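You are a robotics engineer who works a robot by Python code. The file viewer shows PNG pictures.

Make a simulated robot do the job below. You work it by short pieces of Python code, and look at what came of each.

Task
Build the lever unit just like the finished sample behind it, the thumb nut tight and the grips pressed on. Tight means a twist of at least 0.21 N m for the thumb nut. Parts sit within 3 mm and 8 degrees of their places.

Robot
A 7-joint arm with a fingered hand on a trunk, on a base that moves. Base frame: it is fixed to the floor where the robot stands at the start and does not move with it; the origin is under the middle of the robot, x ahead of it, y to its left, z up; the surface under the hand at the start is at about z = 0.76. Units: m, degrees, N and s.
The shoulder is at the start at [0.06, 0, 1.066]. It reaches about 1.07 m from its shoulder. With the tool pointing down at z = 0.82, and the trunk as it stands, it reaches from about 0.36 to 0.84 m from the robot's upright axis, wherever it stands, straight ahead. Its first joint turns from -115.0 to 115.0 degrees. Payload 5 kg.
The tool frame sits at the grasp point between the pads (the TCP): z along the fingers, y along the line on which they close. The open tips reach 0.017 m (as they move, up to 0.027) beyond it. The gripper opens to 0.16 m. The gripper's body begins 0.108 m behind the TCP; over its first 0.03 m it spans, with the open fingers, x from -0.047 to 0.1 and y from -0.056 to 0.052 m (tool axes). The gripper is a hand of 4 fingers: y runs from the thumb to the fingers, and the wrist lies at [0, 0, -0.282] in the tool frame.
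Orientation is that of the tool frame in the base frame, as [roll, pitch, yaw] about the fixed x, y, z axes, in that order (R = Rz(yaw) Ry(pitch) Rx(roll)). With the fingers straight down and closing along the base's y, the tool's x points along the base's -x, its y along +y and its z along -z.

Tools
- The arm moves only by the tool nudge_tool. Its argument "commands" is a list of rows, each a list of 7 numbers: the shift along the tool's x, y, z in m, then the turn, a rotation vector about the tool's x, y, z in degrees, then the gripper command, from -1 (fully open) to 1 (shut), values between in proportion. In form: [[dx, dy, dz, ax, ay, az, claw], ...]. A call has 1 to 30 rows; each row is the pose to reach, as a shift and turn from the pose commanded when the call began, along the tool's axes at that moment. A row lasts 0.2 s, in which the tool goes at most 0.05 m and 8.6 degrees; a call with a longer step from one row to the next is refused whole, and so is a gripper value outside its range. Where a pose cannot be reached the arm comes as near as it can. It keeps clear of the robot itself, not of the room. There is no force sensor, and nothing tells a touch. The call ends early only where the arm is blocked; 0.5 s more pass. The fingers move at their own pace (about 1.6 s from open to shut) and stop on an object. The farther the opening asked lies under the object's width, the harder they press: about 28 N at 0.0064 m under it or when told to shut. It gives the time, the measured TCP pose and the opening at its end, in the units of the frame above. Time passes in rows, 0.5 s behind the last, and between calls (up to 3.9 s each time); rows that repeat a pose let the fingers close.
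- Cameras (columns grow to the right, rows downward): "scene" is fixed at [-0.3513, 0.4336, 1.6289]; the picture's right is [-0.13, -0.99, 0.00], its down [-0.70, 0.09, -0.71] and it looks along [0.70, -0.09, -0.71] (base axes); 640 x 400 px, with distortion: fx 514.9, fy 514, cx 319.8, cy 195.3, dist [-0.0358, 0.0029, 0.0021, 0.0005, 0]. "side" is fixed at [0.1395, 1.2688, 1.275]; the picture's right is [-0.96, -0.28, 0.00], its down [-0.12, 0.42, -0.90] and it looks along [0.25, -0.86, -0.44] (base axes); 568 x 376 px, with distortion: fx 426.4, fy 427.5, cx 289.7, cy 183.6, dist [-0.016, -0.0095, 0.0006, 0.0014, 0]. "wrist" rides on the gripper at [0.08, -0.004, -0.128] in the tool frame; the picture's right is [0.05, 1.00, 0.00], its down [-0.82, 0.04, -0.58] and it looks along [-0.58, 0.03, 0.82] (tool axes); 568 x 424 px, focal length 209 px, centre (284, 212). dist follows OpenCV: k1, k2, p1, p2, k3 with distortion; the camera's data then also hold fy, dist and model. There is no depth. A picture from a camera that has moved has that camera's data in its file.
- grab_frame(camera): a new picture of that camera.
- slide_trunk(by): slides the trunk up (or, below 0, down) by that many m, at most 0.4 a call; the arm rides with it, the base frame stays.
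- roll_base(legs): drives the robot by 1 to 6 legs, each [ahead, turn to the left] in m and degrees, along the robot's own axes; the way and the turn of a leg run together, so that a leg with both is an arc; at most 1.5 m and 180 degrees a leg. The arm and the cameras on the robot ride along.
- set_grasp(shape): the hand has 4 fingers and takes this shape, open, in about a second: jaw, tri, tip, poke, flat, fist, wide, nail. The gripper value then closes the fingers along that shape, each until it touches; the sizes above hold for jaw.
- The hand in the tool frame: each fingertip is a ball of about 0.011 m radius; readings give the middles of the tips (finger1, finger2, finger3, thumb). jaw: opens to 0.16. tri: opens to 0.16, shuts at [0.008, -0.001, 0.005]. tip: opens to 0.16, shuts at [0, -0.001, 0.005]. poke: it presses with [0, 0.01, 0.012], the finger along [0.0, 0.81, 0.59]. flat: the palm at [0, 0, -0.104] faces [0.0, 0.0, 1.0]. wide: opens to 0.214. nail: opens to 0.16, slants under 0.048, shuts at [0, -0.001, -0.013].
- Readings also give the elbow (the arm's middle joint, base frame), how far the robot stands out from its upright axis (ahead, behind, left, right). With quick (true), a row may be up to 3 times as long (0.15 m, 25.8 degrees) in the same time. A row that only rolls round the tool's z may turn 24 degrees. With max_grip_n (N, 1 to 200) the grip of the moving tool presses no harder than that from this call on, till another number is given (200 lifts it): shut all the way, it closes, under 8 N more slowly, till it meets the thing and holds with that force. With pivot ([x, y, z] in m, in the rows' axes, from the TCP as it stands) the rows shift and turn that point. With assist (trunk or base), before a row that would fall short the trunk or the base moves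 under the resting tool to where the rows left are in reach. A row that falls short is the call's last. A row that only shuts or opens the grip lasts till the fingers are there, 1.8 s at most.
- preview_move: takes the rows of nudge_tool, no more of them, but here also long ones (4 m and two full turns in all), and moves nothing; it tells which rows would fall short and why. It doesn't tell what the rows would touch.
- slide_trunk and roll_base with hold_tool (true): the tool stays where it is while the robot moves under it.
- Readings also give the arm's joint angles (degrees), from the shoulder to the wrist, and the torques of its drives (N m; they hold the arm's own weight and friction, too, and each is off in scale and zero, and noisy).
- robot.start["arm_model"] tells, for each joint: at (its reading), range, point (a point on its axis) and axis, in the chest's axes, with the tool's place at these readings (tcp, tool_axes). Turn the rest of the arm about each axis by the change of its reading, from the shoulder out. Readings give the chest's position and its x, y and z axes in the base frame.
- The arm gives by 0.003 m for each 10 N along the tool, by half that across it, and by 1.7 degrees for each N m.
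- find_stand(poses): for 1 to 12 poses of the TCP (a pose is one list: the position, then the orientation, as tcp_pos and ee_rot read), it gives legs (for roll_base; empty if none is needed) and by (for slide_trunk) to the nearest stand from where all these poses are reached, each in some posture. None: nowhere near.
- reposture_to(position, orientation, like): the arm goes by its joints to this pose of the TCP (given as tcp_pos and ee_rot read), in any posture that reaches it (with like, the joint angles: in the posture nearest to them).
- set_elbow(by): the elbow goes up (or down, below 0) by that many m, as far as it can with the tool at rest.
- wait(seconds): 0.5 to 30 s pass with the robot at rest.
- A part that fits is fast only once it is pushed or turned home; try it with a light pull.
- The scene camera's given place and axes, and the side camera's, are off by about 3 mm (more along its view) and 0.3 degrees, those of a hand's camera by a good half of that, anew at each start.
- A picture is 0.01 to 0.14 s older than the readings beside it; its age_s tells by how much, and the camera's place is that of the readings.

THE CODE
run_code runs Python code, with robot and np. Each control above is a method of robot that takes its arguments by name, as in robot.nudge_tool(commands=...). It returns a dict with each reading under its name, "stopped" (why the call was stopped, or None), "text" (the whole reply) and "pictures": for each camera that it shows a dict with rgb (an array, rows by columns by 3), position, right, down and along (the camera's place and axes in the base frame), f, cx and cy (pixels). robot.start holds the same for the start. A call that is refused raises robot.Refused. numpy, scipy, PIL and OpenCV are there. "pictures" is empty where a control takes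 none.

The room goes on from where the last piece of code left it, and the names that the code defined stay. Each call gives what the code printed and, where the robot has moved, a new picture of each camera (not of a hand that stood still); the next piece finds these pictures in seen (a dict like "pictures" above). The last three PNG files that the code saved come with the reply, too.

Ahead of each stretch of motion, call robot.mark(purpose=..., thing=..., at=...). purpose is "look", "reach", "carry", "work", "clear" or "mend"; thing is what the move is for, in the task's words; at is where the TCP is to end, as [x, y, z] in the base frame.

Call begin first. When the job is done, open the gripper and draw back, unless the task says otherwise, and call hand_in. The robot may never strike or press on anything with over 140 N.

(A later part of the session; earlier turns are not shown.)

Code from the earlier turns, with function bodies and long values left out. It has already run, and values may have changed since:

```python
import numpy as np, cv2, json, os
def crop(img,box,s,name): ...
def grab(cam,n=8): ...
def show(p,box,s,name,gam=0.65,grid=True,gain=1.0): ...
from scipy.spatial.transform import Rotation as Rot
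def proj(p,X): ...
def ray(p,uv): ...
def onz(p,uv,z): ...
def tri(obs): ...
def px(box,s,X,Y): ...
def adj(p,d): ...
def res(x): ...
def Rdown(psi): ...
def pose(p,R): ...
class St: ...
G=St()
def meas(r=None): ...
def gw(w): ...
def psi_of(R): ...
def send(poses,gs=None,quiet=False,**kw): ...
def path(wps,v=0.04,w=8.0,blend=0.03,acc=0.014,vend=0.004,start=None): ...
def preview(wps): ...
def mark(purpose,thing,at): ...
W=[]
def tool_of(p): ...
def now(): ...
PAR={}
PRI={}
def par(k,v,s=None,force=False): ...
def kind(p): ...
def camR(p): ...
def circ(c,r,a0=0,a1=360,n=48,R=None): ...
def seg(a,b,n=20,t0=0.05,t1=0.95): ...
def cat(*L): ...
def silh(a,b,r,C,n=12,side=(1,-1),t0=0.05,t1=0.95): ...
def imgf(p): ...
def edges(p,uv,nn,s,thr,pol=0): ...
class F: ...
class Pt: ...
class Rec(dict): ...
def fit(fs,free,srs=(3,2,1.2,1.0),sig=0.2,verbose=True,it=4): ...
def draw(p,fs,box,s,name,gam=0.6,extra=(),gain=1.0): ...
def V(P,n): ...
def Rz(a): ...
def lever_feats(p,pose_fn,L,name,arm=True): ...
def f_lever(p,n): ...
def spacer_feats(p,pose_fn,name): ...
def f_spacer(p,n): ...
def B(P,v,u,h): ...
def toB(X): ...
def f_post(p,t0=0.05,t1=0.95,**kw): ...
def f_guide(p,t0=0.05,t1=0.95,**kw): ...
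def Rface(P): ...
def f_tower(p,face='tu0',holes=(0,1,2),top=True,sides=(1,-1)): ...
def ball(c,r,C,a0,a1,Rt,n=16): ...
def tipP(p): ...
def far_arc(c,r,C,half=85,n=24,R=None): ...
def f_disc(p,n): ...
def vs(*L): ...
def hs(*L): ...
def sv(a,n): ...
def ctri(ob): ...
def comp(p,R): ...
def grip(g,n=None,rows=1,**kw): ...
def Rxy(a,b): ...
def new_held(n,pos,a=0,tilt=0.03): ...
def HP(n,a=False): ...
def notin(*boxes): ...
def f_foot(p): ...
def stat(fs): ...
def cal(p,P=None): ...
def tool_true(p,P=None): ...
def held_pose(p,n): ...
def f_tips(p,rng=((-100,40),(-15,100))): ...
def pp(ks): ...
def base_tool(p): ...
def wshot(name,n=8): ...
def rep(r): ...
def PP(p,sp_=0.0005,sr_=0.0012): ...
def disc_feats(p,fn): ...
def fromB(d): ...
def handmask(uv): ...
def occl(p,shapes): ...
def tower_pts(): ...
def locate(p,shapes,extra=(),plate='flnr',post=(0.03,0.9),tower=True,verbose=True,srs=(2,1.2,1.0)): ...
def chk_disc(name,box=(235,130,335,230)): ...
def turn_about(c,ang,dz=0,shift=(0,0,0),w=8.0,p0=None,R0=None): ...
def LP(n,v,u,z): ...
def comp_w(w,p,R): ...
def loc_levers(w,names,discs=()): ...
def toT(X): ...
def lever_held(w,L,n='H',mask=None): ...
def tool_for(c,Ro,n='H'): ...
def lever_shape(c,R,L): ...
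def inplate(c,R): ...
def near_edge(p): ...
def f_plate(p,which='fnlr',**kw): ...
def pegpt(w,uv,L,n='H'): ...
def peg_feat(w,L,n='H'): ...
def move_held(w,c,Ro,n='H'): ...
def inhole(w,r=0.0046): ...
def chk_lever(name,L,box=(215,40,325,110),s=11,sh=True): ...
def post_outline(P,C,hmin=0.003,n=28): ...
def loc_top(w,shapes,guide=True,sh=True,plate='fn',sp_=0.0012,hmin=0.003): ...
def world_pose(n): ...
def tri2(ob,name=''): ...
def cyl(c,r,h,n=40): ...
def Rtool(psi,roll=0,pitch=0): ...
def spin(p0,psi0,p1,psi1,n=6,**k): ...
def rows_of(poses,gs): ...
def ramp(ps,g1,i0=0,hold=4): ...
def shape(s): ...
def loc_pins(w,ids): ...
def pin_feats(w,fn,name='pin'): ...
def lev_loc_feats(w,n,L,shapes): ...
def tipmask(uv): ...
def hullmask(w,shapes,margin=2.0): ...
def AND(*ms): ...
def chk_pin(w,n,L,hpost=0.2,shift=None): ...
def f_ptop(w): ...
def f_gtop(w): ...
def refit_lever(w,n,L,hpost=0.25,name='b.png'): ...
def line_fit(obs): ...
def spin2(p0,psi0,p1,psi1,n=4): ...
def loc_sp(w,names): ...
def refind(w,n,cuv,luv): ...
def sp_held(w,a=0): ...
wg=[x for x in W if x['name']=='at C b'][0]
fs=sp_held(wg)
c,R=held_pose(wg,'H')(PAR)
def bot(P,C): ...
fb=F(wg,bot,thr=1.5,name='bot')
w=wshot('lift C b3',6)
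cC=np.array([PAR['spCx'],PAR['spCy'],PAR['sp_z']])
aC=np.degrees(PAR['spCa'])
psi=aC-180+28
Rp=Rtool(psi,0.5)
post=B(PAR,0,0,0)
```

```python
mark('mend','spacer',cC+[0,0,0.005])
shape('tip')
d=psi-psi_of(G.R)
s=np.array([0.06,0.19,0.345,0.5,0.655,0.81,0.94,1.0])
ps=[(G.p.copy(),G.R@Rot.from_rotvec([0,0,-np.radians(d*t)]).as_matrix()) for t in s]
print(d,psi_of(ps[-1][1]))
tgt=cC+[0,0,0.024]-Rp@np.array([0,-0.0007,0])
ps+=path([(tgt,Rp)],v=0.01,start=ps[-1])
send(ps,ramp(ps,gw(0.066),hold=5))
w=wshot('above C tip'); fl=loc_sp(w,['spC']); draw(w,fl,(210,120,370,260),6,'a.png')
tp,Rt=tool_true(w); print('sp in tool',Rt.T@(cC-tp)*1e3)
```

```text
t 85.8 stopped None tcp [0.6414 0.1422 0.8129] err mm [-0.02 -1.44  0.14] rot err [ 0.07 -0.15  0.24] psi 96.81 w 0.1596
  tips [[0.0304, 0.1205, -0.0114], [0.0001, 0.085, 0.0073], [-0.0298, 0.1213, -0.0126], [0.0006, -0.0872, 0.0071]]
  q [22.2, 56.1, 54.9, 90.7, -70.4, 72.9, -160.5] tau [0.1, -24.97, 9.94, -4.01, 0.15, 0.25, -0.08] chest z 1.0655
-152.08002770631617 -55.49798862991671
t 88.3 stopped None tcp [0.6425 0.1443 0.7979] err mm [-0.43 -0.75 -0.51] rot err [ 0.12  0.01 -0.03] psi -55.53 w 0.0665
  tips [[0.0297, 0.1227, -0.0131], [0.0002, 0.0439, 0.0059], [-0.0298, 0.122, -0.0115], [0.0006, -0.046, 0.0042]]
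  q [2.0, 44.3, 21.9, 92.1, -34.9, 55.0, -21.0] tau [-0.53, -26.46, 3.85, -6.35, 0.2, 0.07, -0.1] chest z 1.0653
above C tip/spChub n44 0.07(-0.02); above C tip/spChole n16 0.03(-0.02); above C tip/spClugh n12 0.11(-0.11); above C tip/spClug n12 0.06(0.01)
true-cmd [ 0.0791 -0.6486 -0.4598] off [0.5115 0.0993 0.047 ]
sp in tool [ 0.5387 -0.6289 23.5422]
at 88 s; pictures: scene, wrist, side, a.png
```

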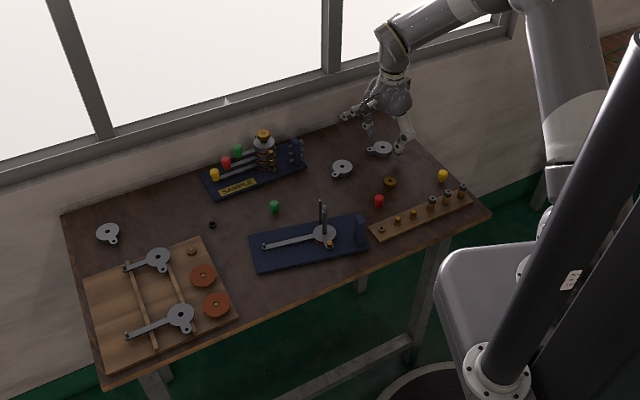

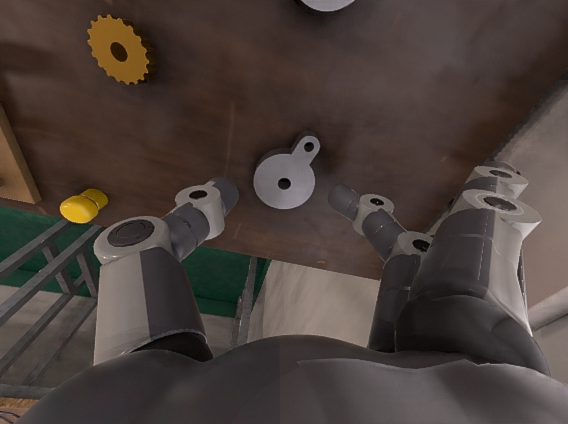

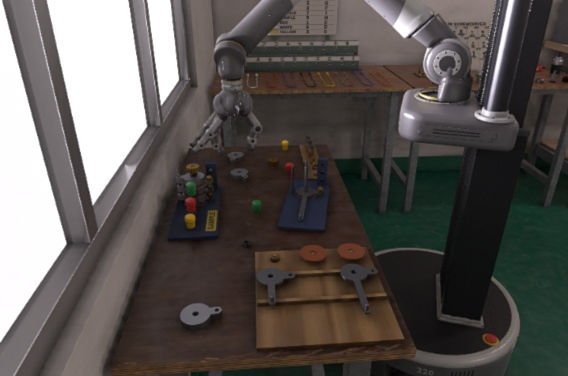

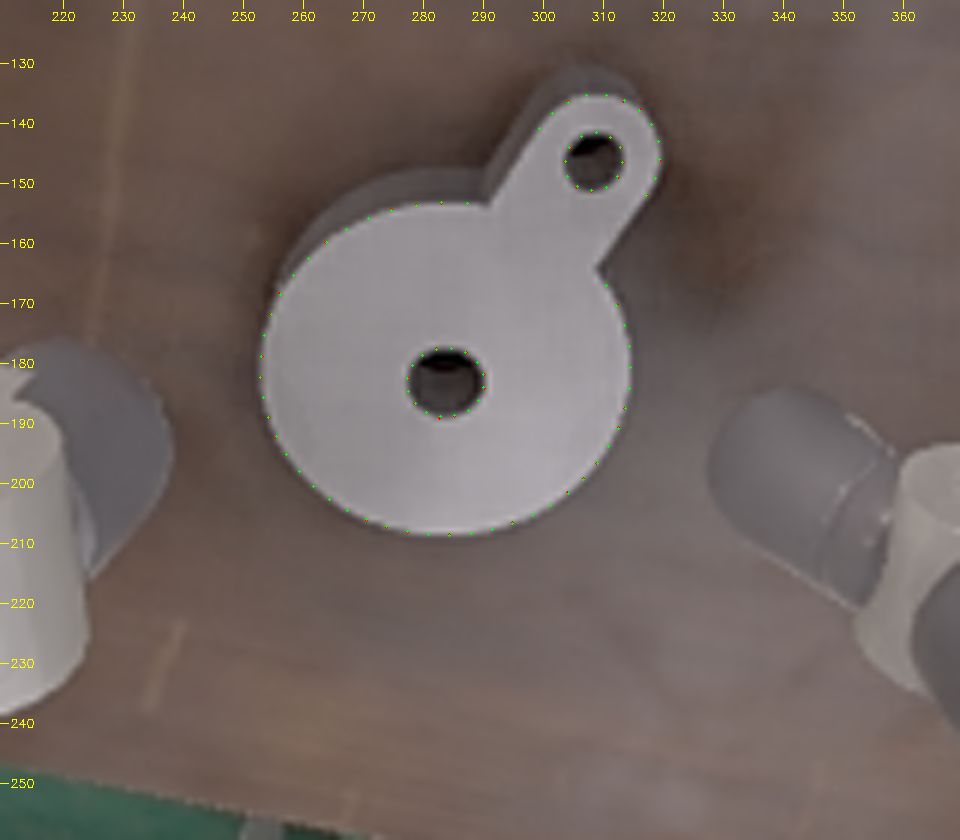

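```python
p,Rc=comp_w(w,cC+[0,0,0.004]-Rp@np.array([0,-0.0007,0]),Rp); print(p)
send(path([(p,Rc)],v=0.01))
w=wshot('at C tip'); new_held('H',[0,0,0.005],np.radians(152),0.002); fs=sp_held(w); fit(fs,['Hx','Hy','Hz','Ha'],srs=(4,2,1),verbose=2); draw(w,fs,(210,120,370,260),6,'a.png')
```

```text
[0.6429 0.1457 0.7789]
t 89.4 stopped None tcp [0.643  0.1466 0.7802] err mm [0.14 0.88 1.3 ] rot err [0.21 0.09 0.04] psi -55.45 w 0.0654
  tips [[0.0297, 0.1227, -0.0131], [0.0002, 0.0439, 0.0059], [-0.0301, 0.123, -0.013], [0.0006, -0.046, 0.0042]]
  q [1.3, 46.0, 21.3, 92.1, -35.0, 53.1, -19.7] tau [0.48, -27.6, 3.93, -5.63, 0.11, -0.04, -0.08] chest z 1.0653
Hx=-2.09±0.06  Hy=-1.72±0.03  Hz=5.54±0.11  Ha=2653.50±1.43
at C tip/hhub n44 0.09(0.03); at C tip/hhole n16 0.10(-0.10); at C tip/hlugh n12 0.13(-0.13); at C tip/hlug n12 0.06(0.03)
at 89 s; pictures: scene, wrist, side, a.png
```

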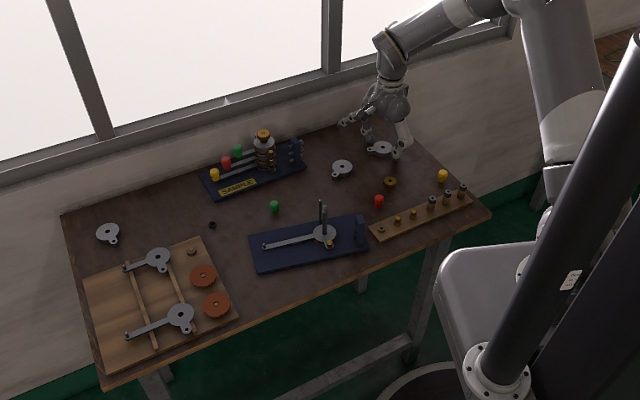

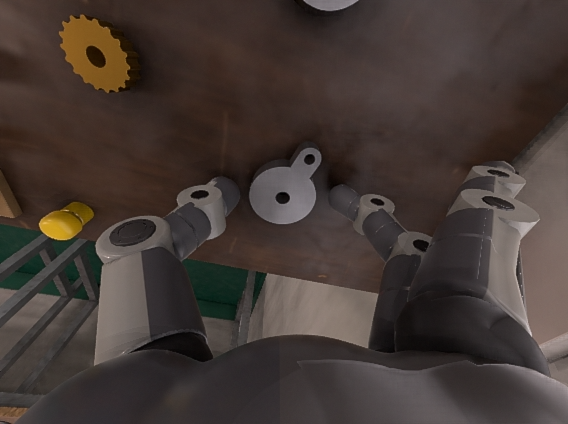

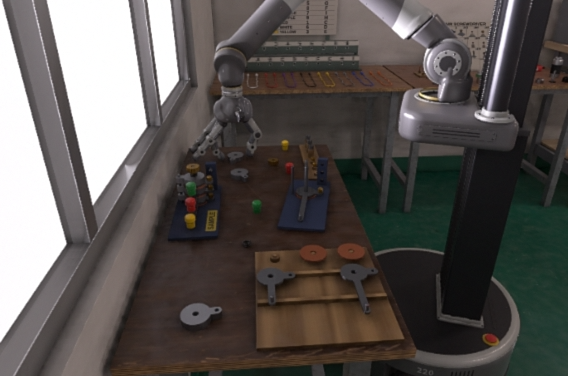

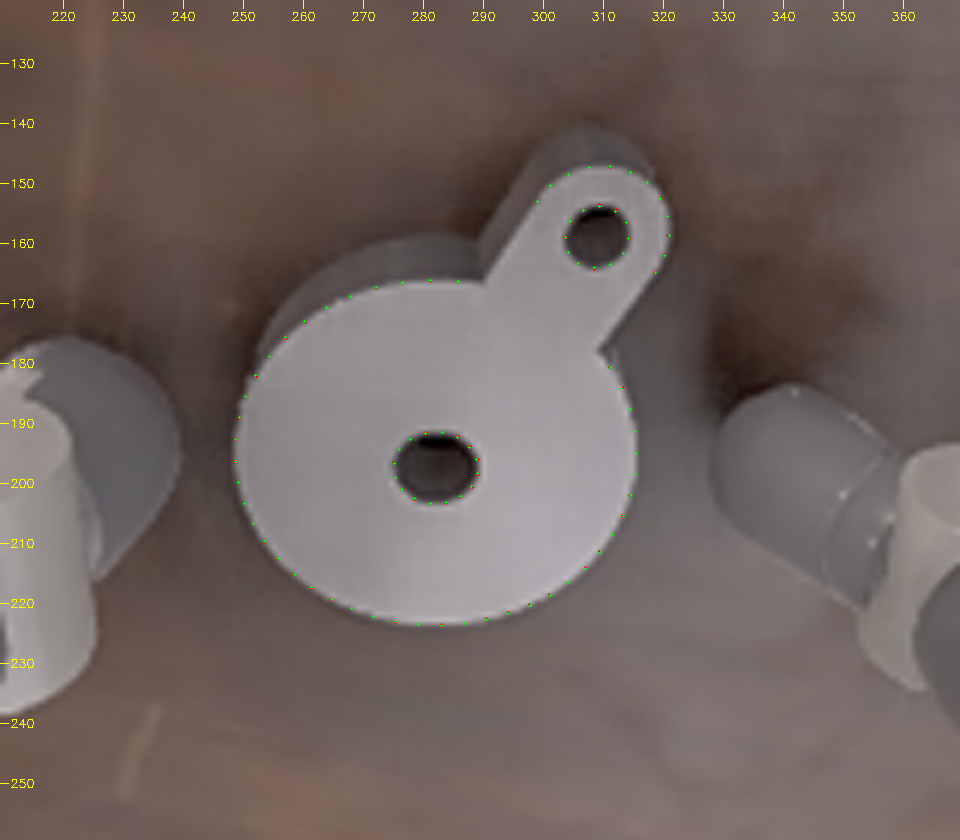

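```python
p=G.p+G.R@np.array([-0.0016,-0.0009,0.0015])
send([(p,G.R)]*9,[G.g]+[1]*8,max_grip_n=14)
w=wshot('grip C tip',4); fs=sp_held(w); fit(fs,['Hx','Hy','Hz','Ha'],srs=(4,2,1),verbose=2); draw(w,fs,(210,120,500,260),4,'a.png')
```

```text
t 92.5 stopped None tcp [0.642  0.1449 0.778 ] err mm [-0.99  1.    0.63] rot err [ 0.13  0.26 -0.01] psi -55.50 w 0.0458
  tips [[0.0301, 0.1022, 0.0022], [-0.0003, 0.0301, 0.0074], [-0.0298, 0.0987, 0.0025], [0.0002, -0.0366, 0.0036]]
  q [1.3, 46.1, 21.2, 92.0, -35.1, 53.2, -19.9] tau [-0.47, -26.04, 4.03, -5.72, 0.2, -0.32, -0.14] chest z 1.0653
Hx=-0.26±0.06  Hy=-2.23±0.03  Hz=3.72±0.11  Ha=2657.36±1.47
grip C tip/hhub n37 0.09(-0.01); grip C tip/hhole n16 0.08(-0.08); grip C tip/hlugh n12 0.10(-0.10); grip C tip/hlug n12 0.10(0.08)
at 93 s; pictures: scene, wrist, side, a.png
```

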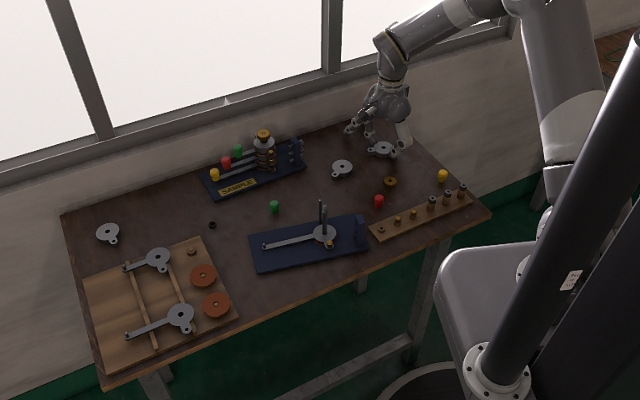

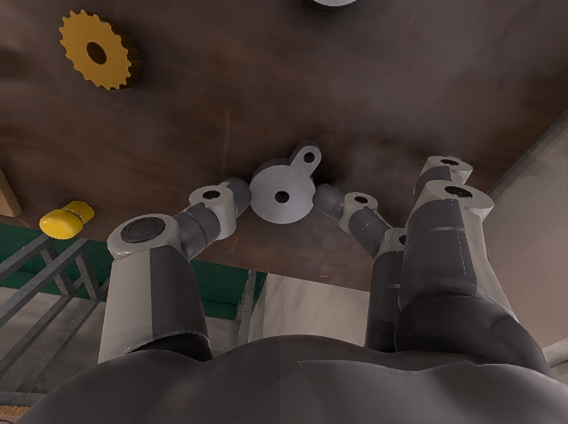

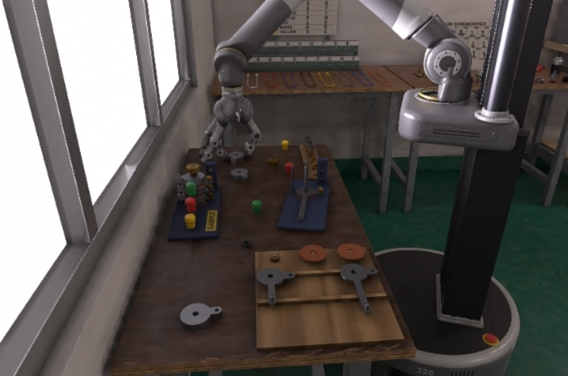

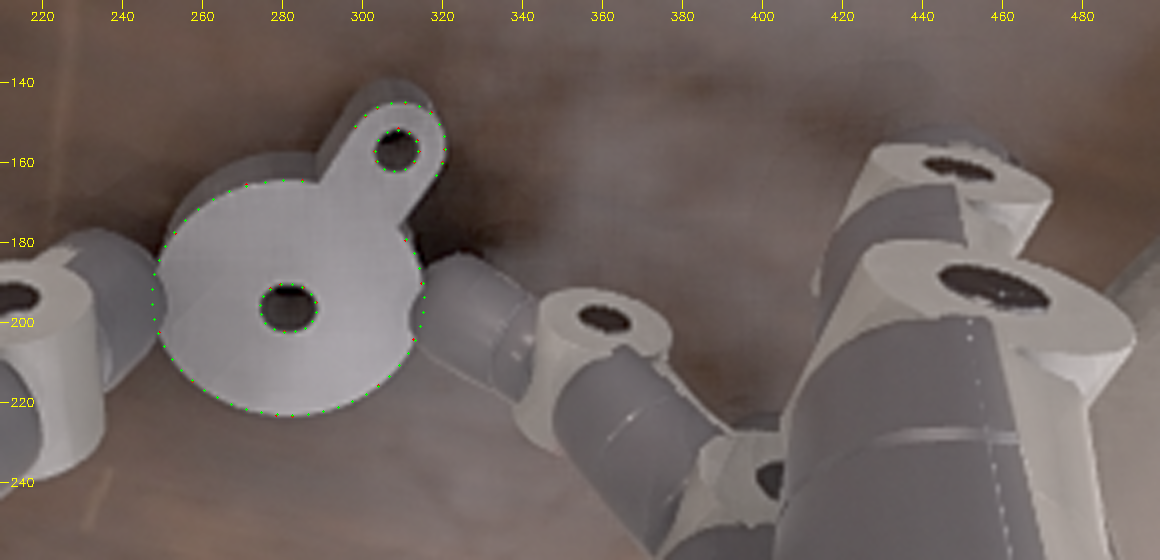

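```python
mark('carry','spacer',B(PAR,0,0,0.123))
send(path([(G.p+[0,0,0.008],G.R,0.005),(G.p+[0,0,0.035],G.R,0.015)],blend=0,vend=0.008))
w=wshot('lift C tip',4); new_held('H',V(PAR,'H'),PAR['Ha'],0.05); fs=sp_held(w); fit(fs,HP('H',1),srs=(4,2,1),verbose=2); draw(w,fs,(210,120,370,260),6,'a.png')
```

```text
t 93.8 stopped None tcp [0.6418 0.1443 0.8122] err mm [-1.24  0.38 -0.11] rot err [0.34 0.03 0.02] psi -55.48 w 0.0458
  tips [[0.0301, 0.1022, 0.0022], [-0.0003, 0.0301, 0.0074], [-0.0304, 0.0952, 0.005], [0.0002, -0.0366, 0.0036]]
  q [2.2, 42.8, 22.1, 92.2, -34.5, 56.5, -22.1] tau [0.68, -27.24, 4.22, -6.36, 0.23, 0.06, -0.1] chest z 1.0652
Hx=-0.63±0.11  Hy=-2.16±0.03  Hz=4.45±0.21  Hp=-6.06±4.22  Hq=-19.45±4.99  Ha=2653.46±2.17
lift C tip/hhub n39 0.04(0.01); lift C tip/hhole n16 0.11(-0.11); lift C tip/hlugh n12 0.23(-0.23); lift C tip/hlug n12 0.09(0.01)
at 94 s; pictures: scene, wrist, side, a.png
```

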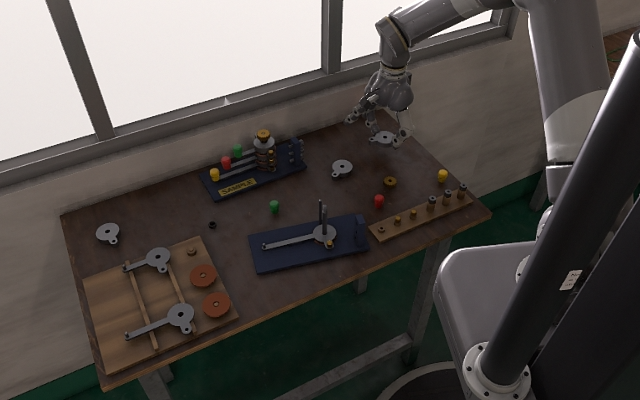

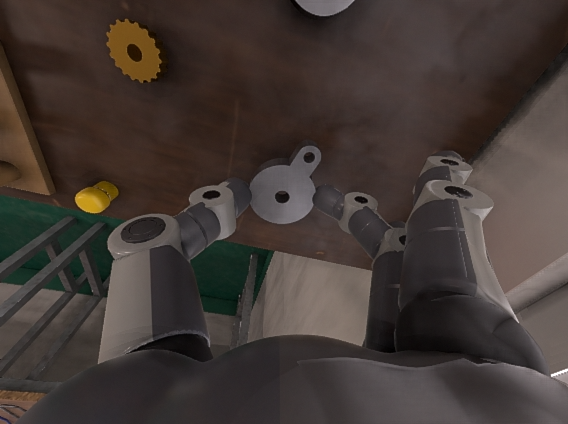

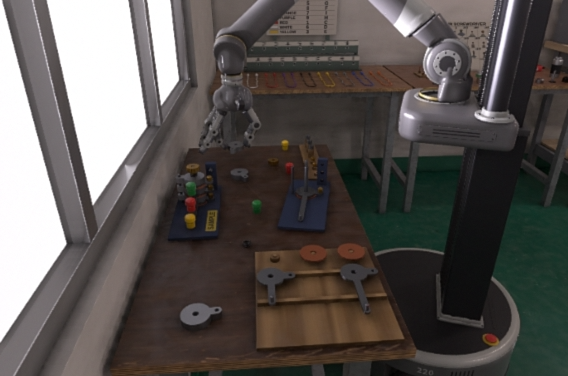

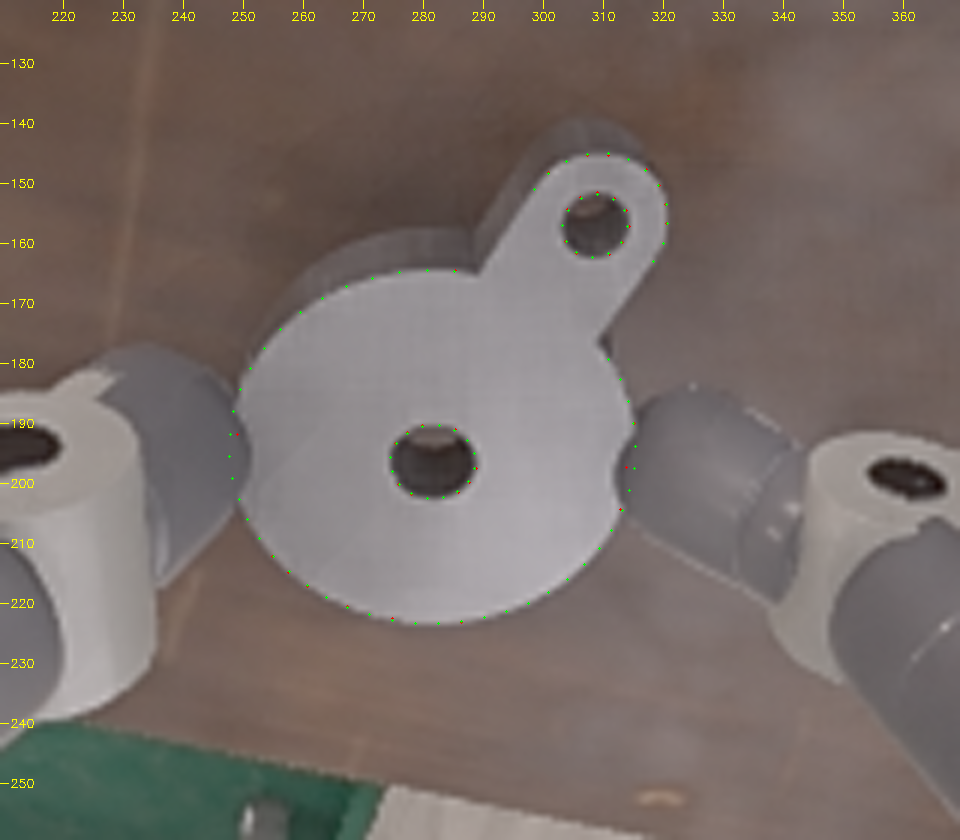

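```python
Ro=Rz(PAR['Ba']); pt,Rt=tool_for(B(PAR,0,0,0.116),Ro); print(pt,psi_of(Rt))
mid=np.r_[G.p[:2]*0.85+pt[:2]*0.15,0.895]
Rm=Rtool(psi_of(G.R)-20,0.5)
ps=path([(mid,Rm),(pt+[0,0,0.008],Rt),(pt,Rt,0.008)],v=0.035,blend=0.025,acc=0.010); print(len(ps)); send(ps)
w=wshot('C over post'); show(w,(0,0,568,424),2,'a.png')
```

```text
[0.3714 0.3305 0.8907] -143.53863525456947
15
t 97.2 stopped None tcp [0.3709 0.332  0.8939] err mm [-0.47  1.54  3.16] rot err [0.2  0.12 0.09] psi -143.45 w 0.0458
  tips [[0.0301, 0.1022, 0.0022], [-0.0003, 0.0301, 0.0074], [-0.0304, 0.0952, 0.005], [0.0002, -0.0366, 0.0036]]
  q [-33.1, 16.6, 15.7, 119.5, -20.2, 50.7, 93.1] tau [0.54, -18.16, 1.16, -5.95, 0.14, 0.0, -0.19] chest z 1.0658
at 97 s; pictures: scene, wrist, side, a.png
```

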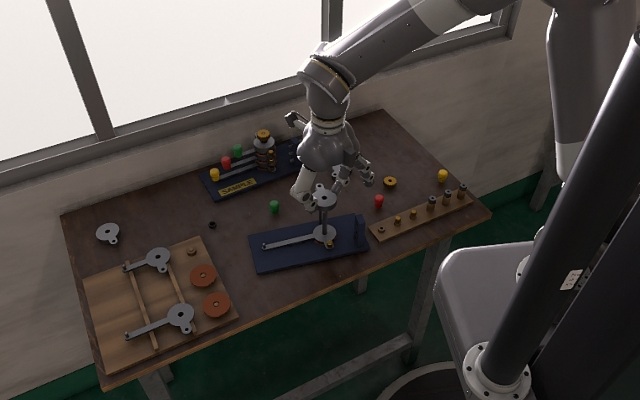

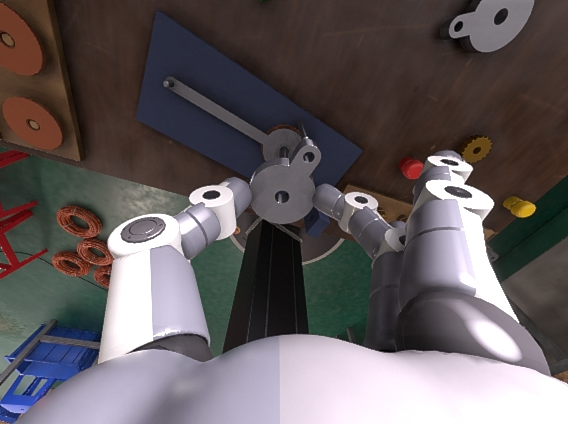

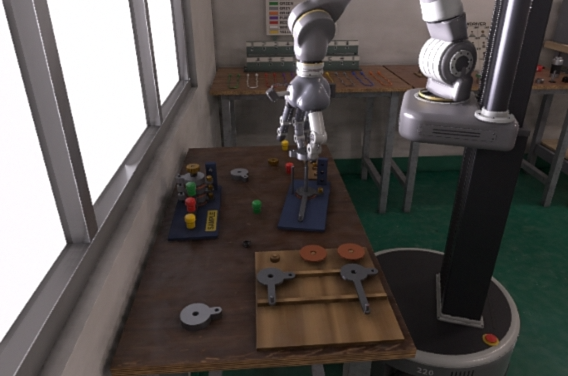

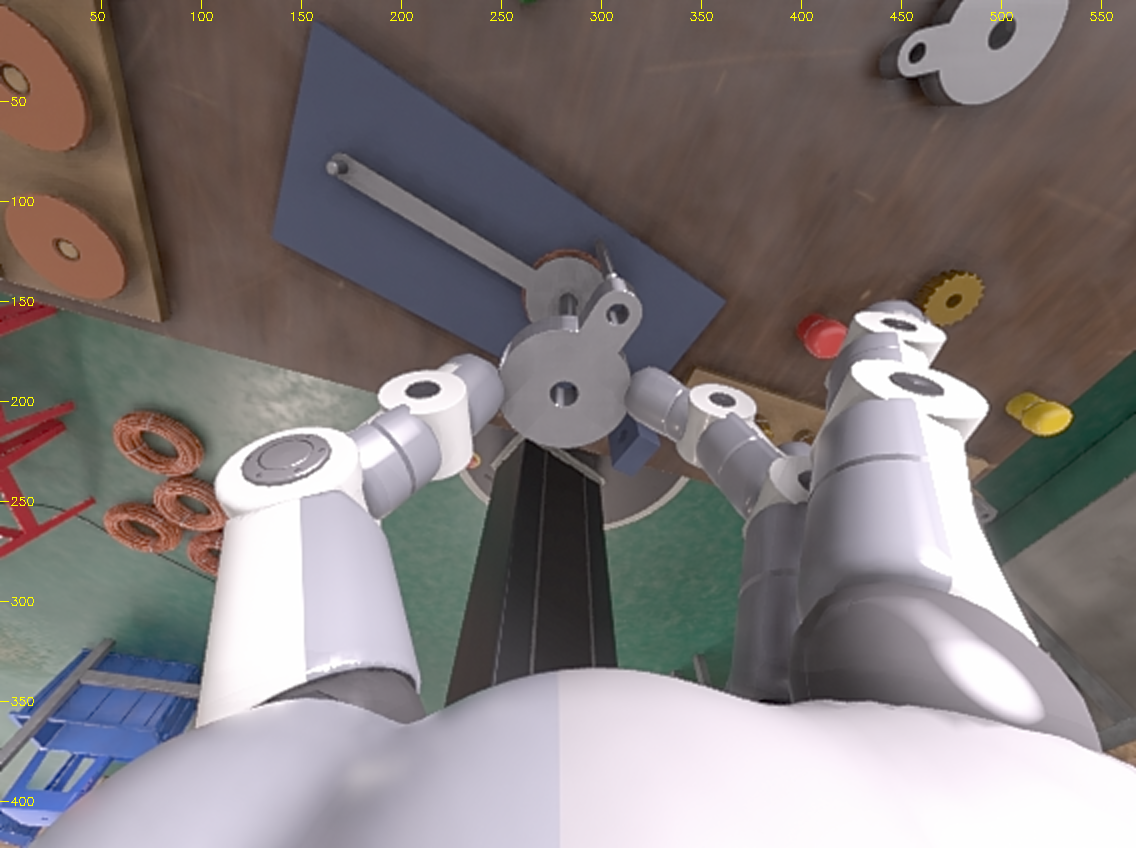

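```python
def sp_shapes(c,R):
    o=[]
    for cc,r in((c,0.0255),(c+R[:,0]*0.035,0.0085)):
        o.append(np.vstack([circ(cc,r,R=R)[0],circ(cc-R[:,2]*0.014,r,R=R)[0]]))
    o.append(np.vstack([circ(c+R[:,0]*d-R[:,2]*z,0.0085,R=R)[0] for d in(0.015,0.035) for z in(0,0.014)]))
    return o
def chk_sp(w,h0=0.01,lev=None,box=(240,105,340,230),s=8,plate='flnr',extra=()):
    fs=sp_held(w); 
    fs[0].mask=lambda uv:np.abs(uv[:,1]-196)>9
    fit(fs,HP('H',1),srs=(2.5,1.5,1),verbose=1)
    c,R=held_pose(w,'H')(PAR); sh=sp_shapes(c,R); m=AND(occl(w,sh)); m2=occl(w,sh+[tower_pts()])
    ks=PP(w,0.0015,0.0012); PRI[w['name']+'_dz']=(0,0.0006)
    g=f_plate(w,plate)
    for f in g: f.mask=m2; f.w=0.4
    g+=[F(w,lambda P,C:silh(B(P,P['guide_v'],0,h0),B(P,P['guide_v'],0,P['guide_h']-0.002),P['guide_r'],C,24),name='guide',mask=m,w=0.6),
        F(w,lambda P,C:silh(B(P,0,0,h0),B(P,0,0,P['sh_h']),P['post_r'],C,24),name='post',mask=m,w=0.6)]+list(extra)
    fit(g,ks,srs=(3,2,1.2,1),verbose=1); stat(g)
    c,R=held_pose(w,'H')(PAR); print('top',inplate(c,R)); print('bottom',(toB(c-R[:,2]*0.014)*1e3).round(2),'lug bottom',(toB(c-R[:,2]*0.014+R[:,0]*PAR['sp_d'])*1e3).round(2),'guide_v',PAR['guide_v']*1e3,'true-cmd',(tool_true(w)[0]-w['cp'])*1e3)
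    draw(w,fs+g,box,s,'a.png',extra=[circ(B(PAR,0,0,0.095),0.0033)[0],circ(B(PAR,PAR['guide_v'],0,0.077),0.0025)[0]]); w['fs']=fs+g
    draw(w,fs+g,(100,0,400,260),3,'b.png')
chk_sp(w)
```

```text
Hx=0.02±0.13  Hy=-2.23±0.04  Hz=3.61±0.26  Hp=-2.43±4.59  Hq=-17.79±5.84  Ha=2660.63±2.33
C over post_dx=0.50±0.14  C over post_dy=-0.20±0.18  C over post_dz=-0.44±0.23  C over post_rx=-0.13±1.08  C over post_ry=0.06±1.08  C over post_rz=-0.19±0.90
C over post/plf n40 0.41(0.36); C over post/pll n20 0.16(0.11); C over post/pln n21 0.24(-0.24); C over post/plr n8 0.29(-0.29); C over post/guide n36 0.17(0.01); C over post/post n6 0.20(0.07)
top v,u,h [  0.74   1.7  119.59] tilt [-0.09 -0.07] yaw 0.49
bottom [  0.77   1.72 105.59] lug bottom [ 35.85   2.02 105.64] guide_v 35.0 true-cmd [0.0319 1.341  2.7271]
at 97 s; pictures: a.png, b.png
```

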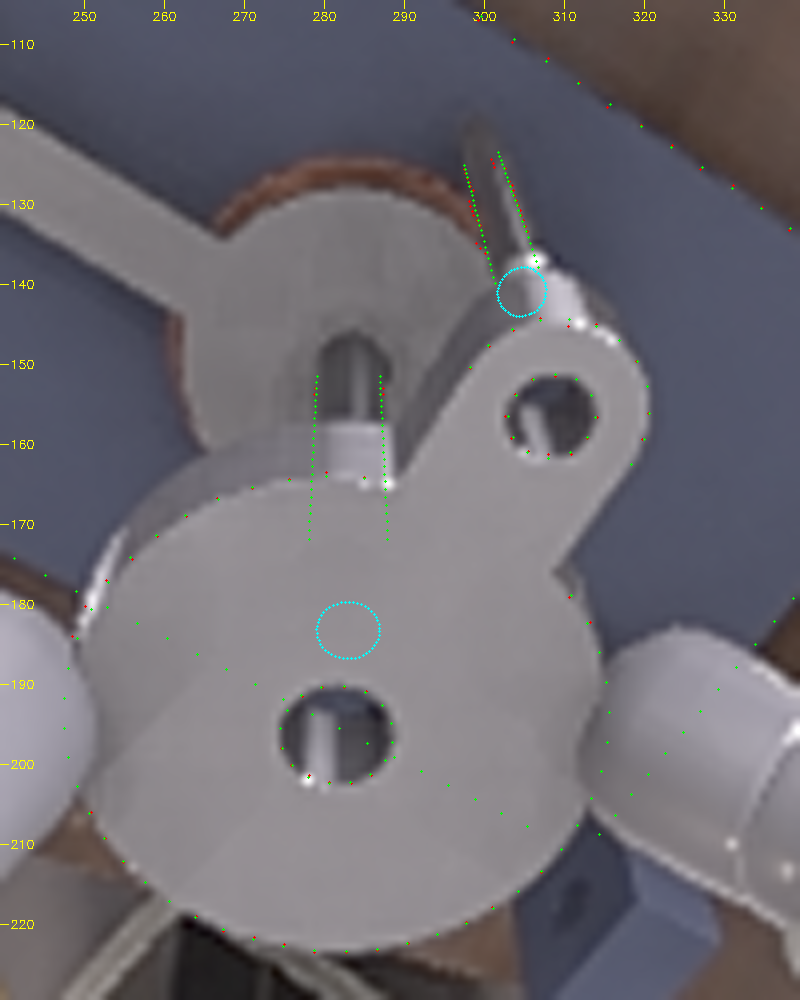

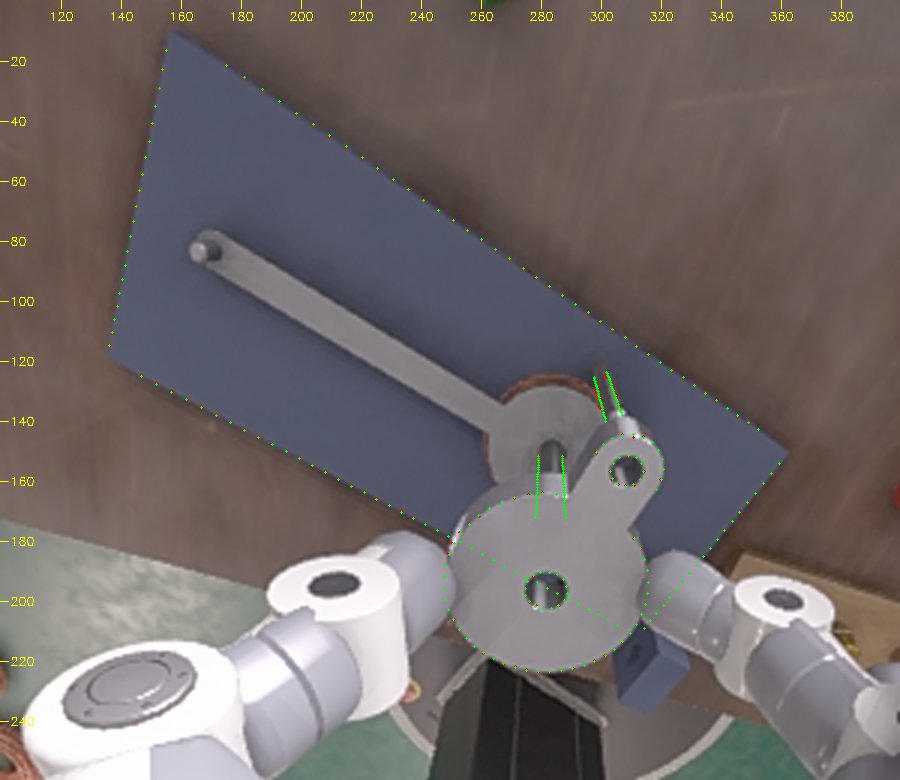

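```python
p,R=move_held(w,B(PAR,0,0,0.098+0.014),Ro); print((p-G.p)*1e3)
send(path([(p,R)],v=0.006))
w=wshot('C at tip'); chk_sp(w)
```

```text
[-0.4958 -1.7982 -7.5853]
t 97.9 stopped None tcp [0.3706 0.3303 0.8849] err mm [-0.34  1.57  1.71] rot err [-0.2   0.15  0.13] psi -143.90 w 0.0458
  tips [[0.0301, 0.1022, 0.0022], [-0.0003, 0.0301, 0.0074], [-0.0304, 0.0952, 0.005], [0.0002, -0.0366, 0.0036]]
  q [-33.5, 17.5, 15.3, 119.7, -20.6, 50.0, 94.3] tau [-0.14, -19.18, 0.84, -6.1, -0.03, 0.02, -0.15] chest z 1.0658
Hx=-0.08±0.13  Hy=-2.20±0.04  Hz=3.79±0.25  Hp=-4.43±4.54  Hq=-18.97±5.70  Ha=2660.87±2.33
C at tip_dx=0.93±0.14  C at tip_dy=-0.20±0.18  C at tip_dz=-0.25±0.22  C at tip_rx=-0.19±1.06  C at tip_ry=0.41±1.08  C at tip_rz=-0.31±0.87
C at tip/plf n39 0.33(0.28); C at tip/pll n20 0.26(0.15); C at tip/pln n19 0.32(-0.32); C at tip/plr n8 0.06(-0.06); C at tip/guide n35 0.11(0.04); C at tip/post n5 0.27(0.27)
top v,u,h [  0.47  -0.16 110.55] tilt [0.22 0.33] yaw 0.05
bottom [ 0.42 -0.24 96.55] lug bottom [35.51 -0.21 96.41] guide_v 35.0 true-cmd [0.5909 1.3675 1.4607]
at 98 s; pictures: scene, wrist, side, a.png, b.png
```

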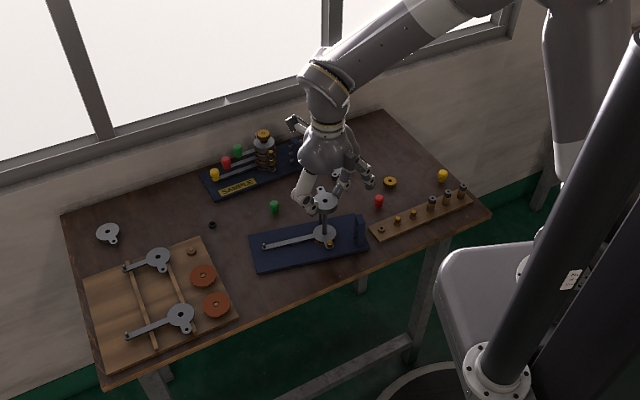

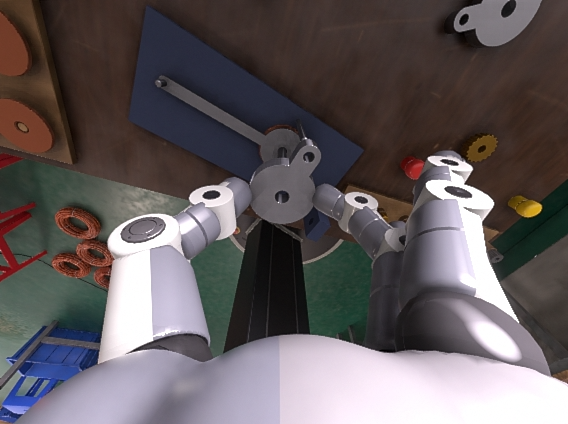

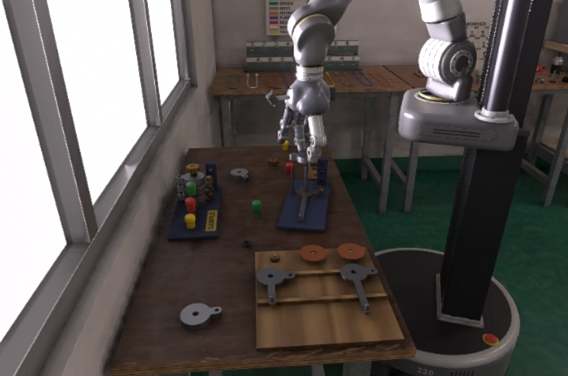

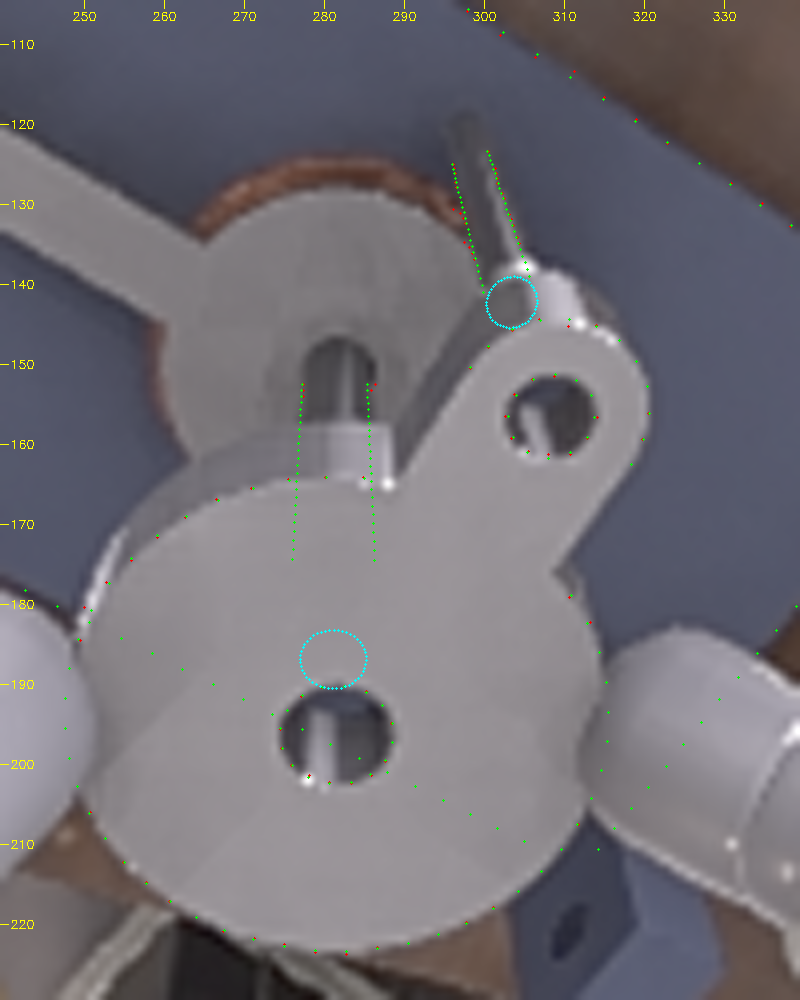

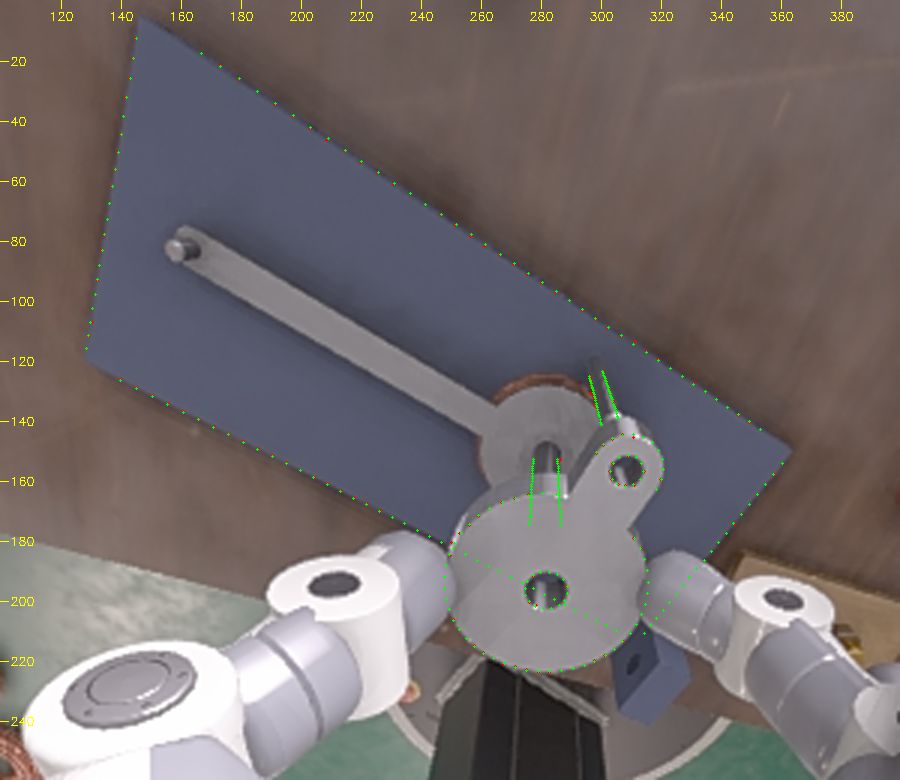

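```python
p,R=move_held(w,B(PAR,0,0,0.080+0.014),Ro); print((p-G.p)*1e3)
send(path([(p,R)],v=0.005))
w=wshot('C on thread'); chk_sp(w)
```

```text
[ -0.5063   0.0658 -16.5536]
t 99.1 stopped None tcp [0.37   0.3311 0.8675] err mm [-0.35  2.35  0.92] rot err [-0.12  0.28  0.2 ] psi -143.88 w 0.0458
  tips [[0.0301, 0.1022, 0.0022], [-0.0003, 0.0301, 0.0074], [-0.0304, 0.0952, 0.005], [0.0002, -0.0366, 0.0036]]
  q [-33.7, 19.1, 15.0, 120.6, -20.2, 46.6, 95.7] tau [0.59, -18.43, 0.89, -5.73, 0.07, -0.03, -0.17] chest z 1.0658
Hx=-0.13±0.13  Hy=-2.14±0.04  Hz=3.86±0.25  Hp=-5.68±4.53  Hq=-18.90±5.72  Ha=2662.40±2.37
C on thread_dx=1.19±0.13  C on thread_dy=-0.09±0.17  C on thread_dz=0.25±0.21  C on thread_rx=-0.09±1.09  C on thread_ry=0.25±1.12  C on thread_rz=-0.30±0.87
C on thread/plf n39 0.42(0.40); C on thread/pll n20 0.12(0.05); C on thread/pln n16 0.44(-0.44); C on thread/plr n6 0.05(-0.03); C on thread/guide n22 0.13(0.05); C on thread/post n0 0.00(0.00)
top v,u,h [ 0.36  0.77 93.64] tilt [ 0.14 -0.17] yaw 0.16
bottom [ 0.33  0.82 79.64] lug bottom [35.41  0.91 79.56] guide_v 35.0 true-cmd [0.8432 2.2538 1.174 ]
at 99 s; pictures: scene, wrist, side, a.png, b.png
```

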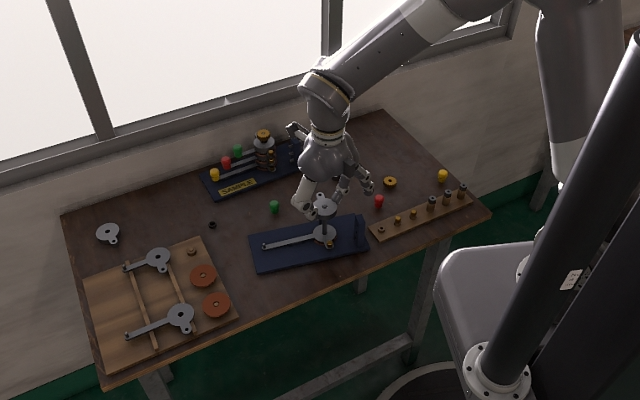

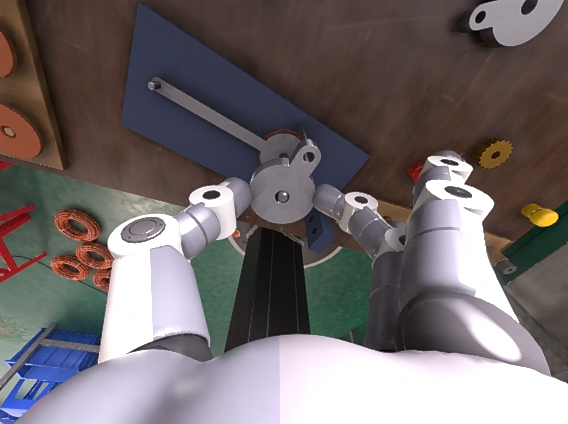

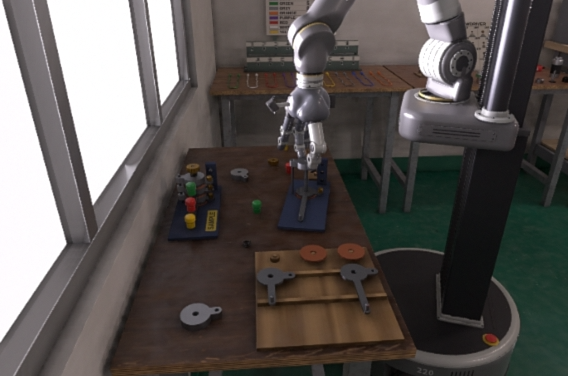

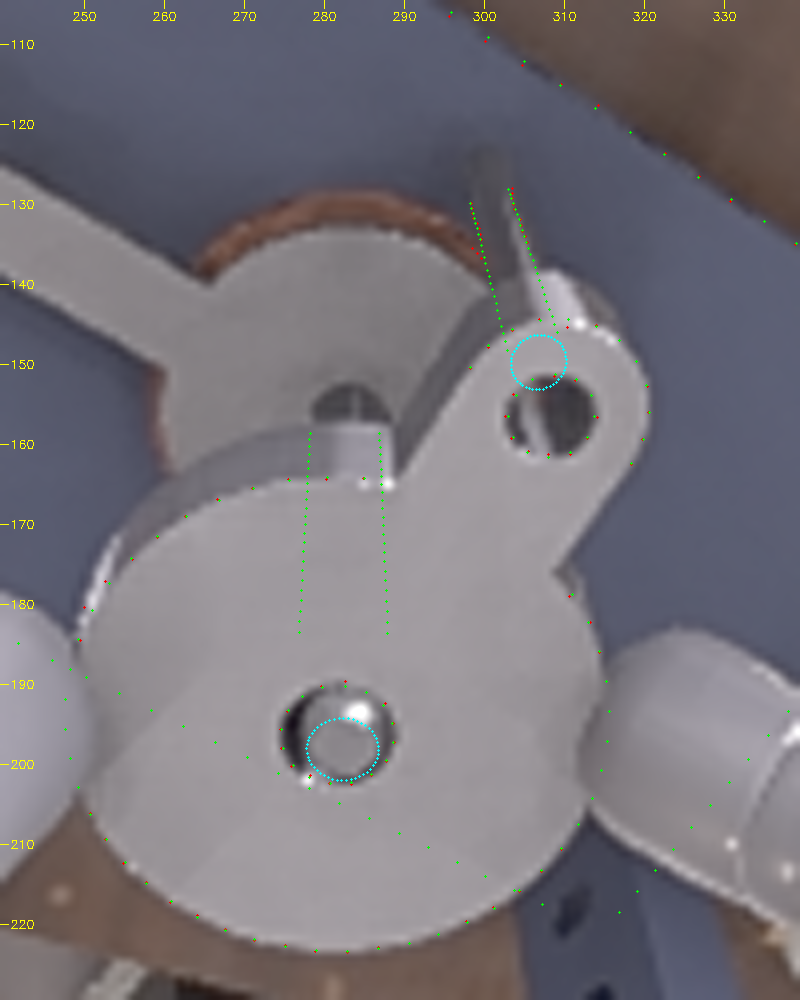

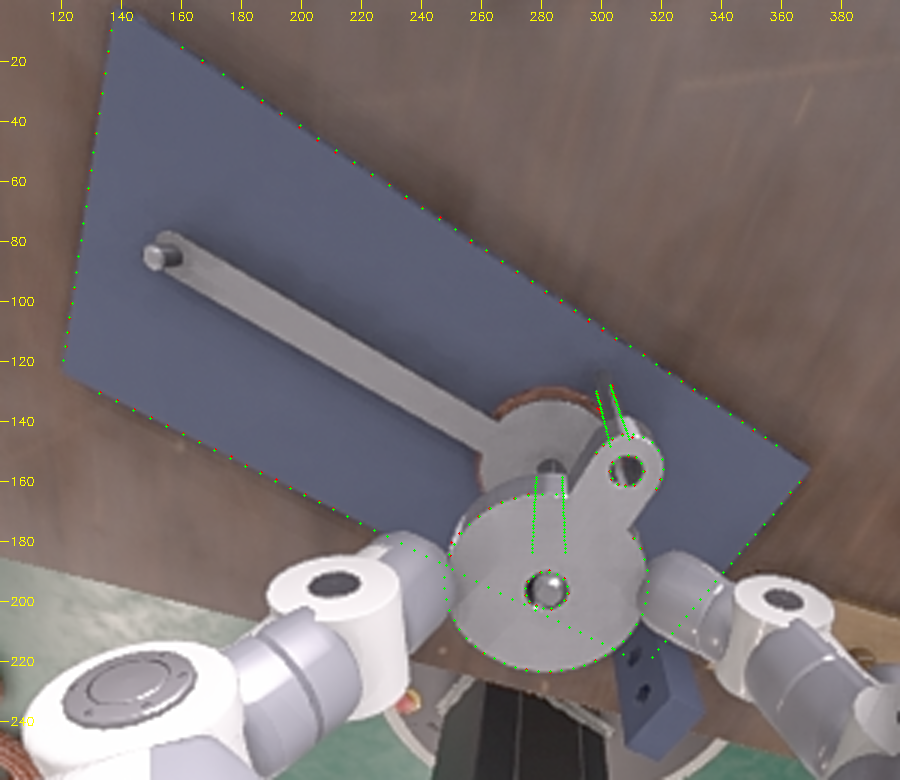

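```python
p,R=move_held(w,B(PAR,0,-0.0002,0.062+0.014),Ro); print((p-G.p)*1e3)
p1=p.copy(); p1[2]=G.p[2]-0.001
send([(p1,R)]+path([(p,R)],v=0.005,start=(p1,R)))
w=wshot('C on guide'); chk_sp(w)
```

```text
[ -0.2292  -1.0107 -17.6336]
t 100.3 stopped None tcp [0.3703 0.3307 0.8482] err mm [ 0.18  2.89 -0.81] rot err [-0.01 -0.01 -0.14] psi -144.37 w 0.0458
  tips [[0.0301, 0.1022, 0.0022], [-0.0003, 0.0301, 0.0074], [-0.0304, 0.0952, 0.005], [0.0002, -0.0366, 0.0036]]
  q [-34.7, 20.9, 14.2, 121.4, -20.7, 43.3, 98.5] tau [-0.04, -19.17, 1.17, -5.09, 0.07, 0.07, -0.12] chest z 1.0658
Hx=-0.05±0.14  Hy=-2.18±0.04  Hz=3.69±0.27  Hp=2.30±4.52  Hq=-12.72±5.84  Ha=2664.70±2.44
C on guide_dx=0.89±0.12  C on guide_dy=-0.58±0.16  C on guide_dz=0.88±0.20  C on guide_rx=0.28±1.10  C on guide_ry=0.38±1.13  C on guide_rz=0.21±0.84
C on guide/plf n39 0.41(0.28); C on guide/pll n20 0.13(-0.00); C on guide/pln n14 0.43(-0.43); C on guide/plr n5 0.02(-0.01); C on guide/guide n10 0.05(0.02); C on guide/post n0 0.00(0.00)
top v,u,h [ 0.31 -0.09 75.07] tilt [-0.82  0.16] yaw -0.18
bottom [ 0.51 -0.13 61.07] lug bottom [35.59 -0.24 61.57] guide_v 35.0 true-cmd [1.0688 2.314  0.0669]
at 100 s; pictures: scene, wrist, side, a.png, b.png
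```

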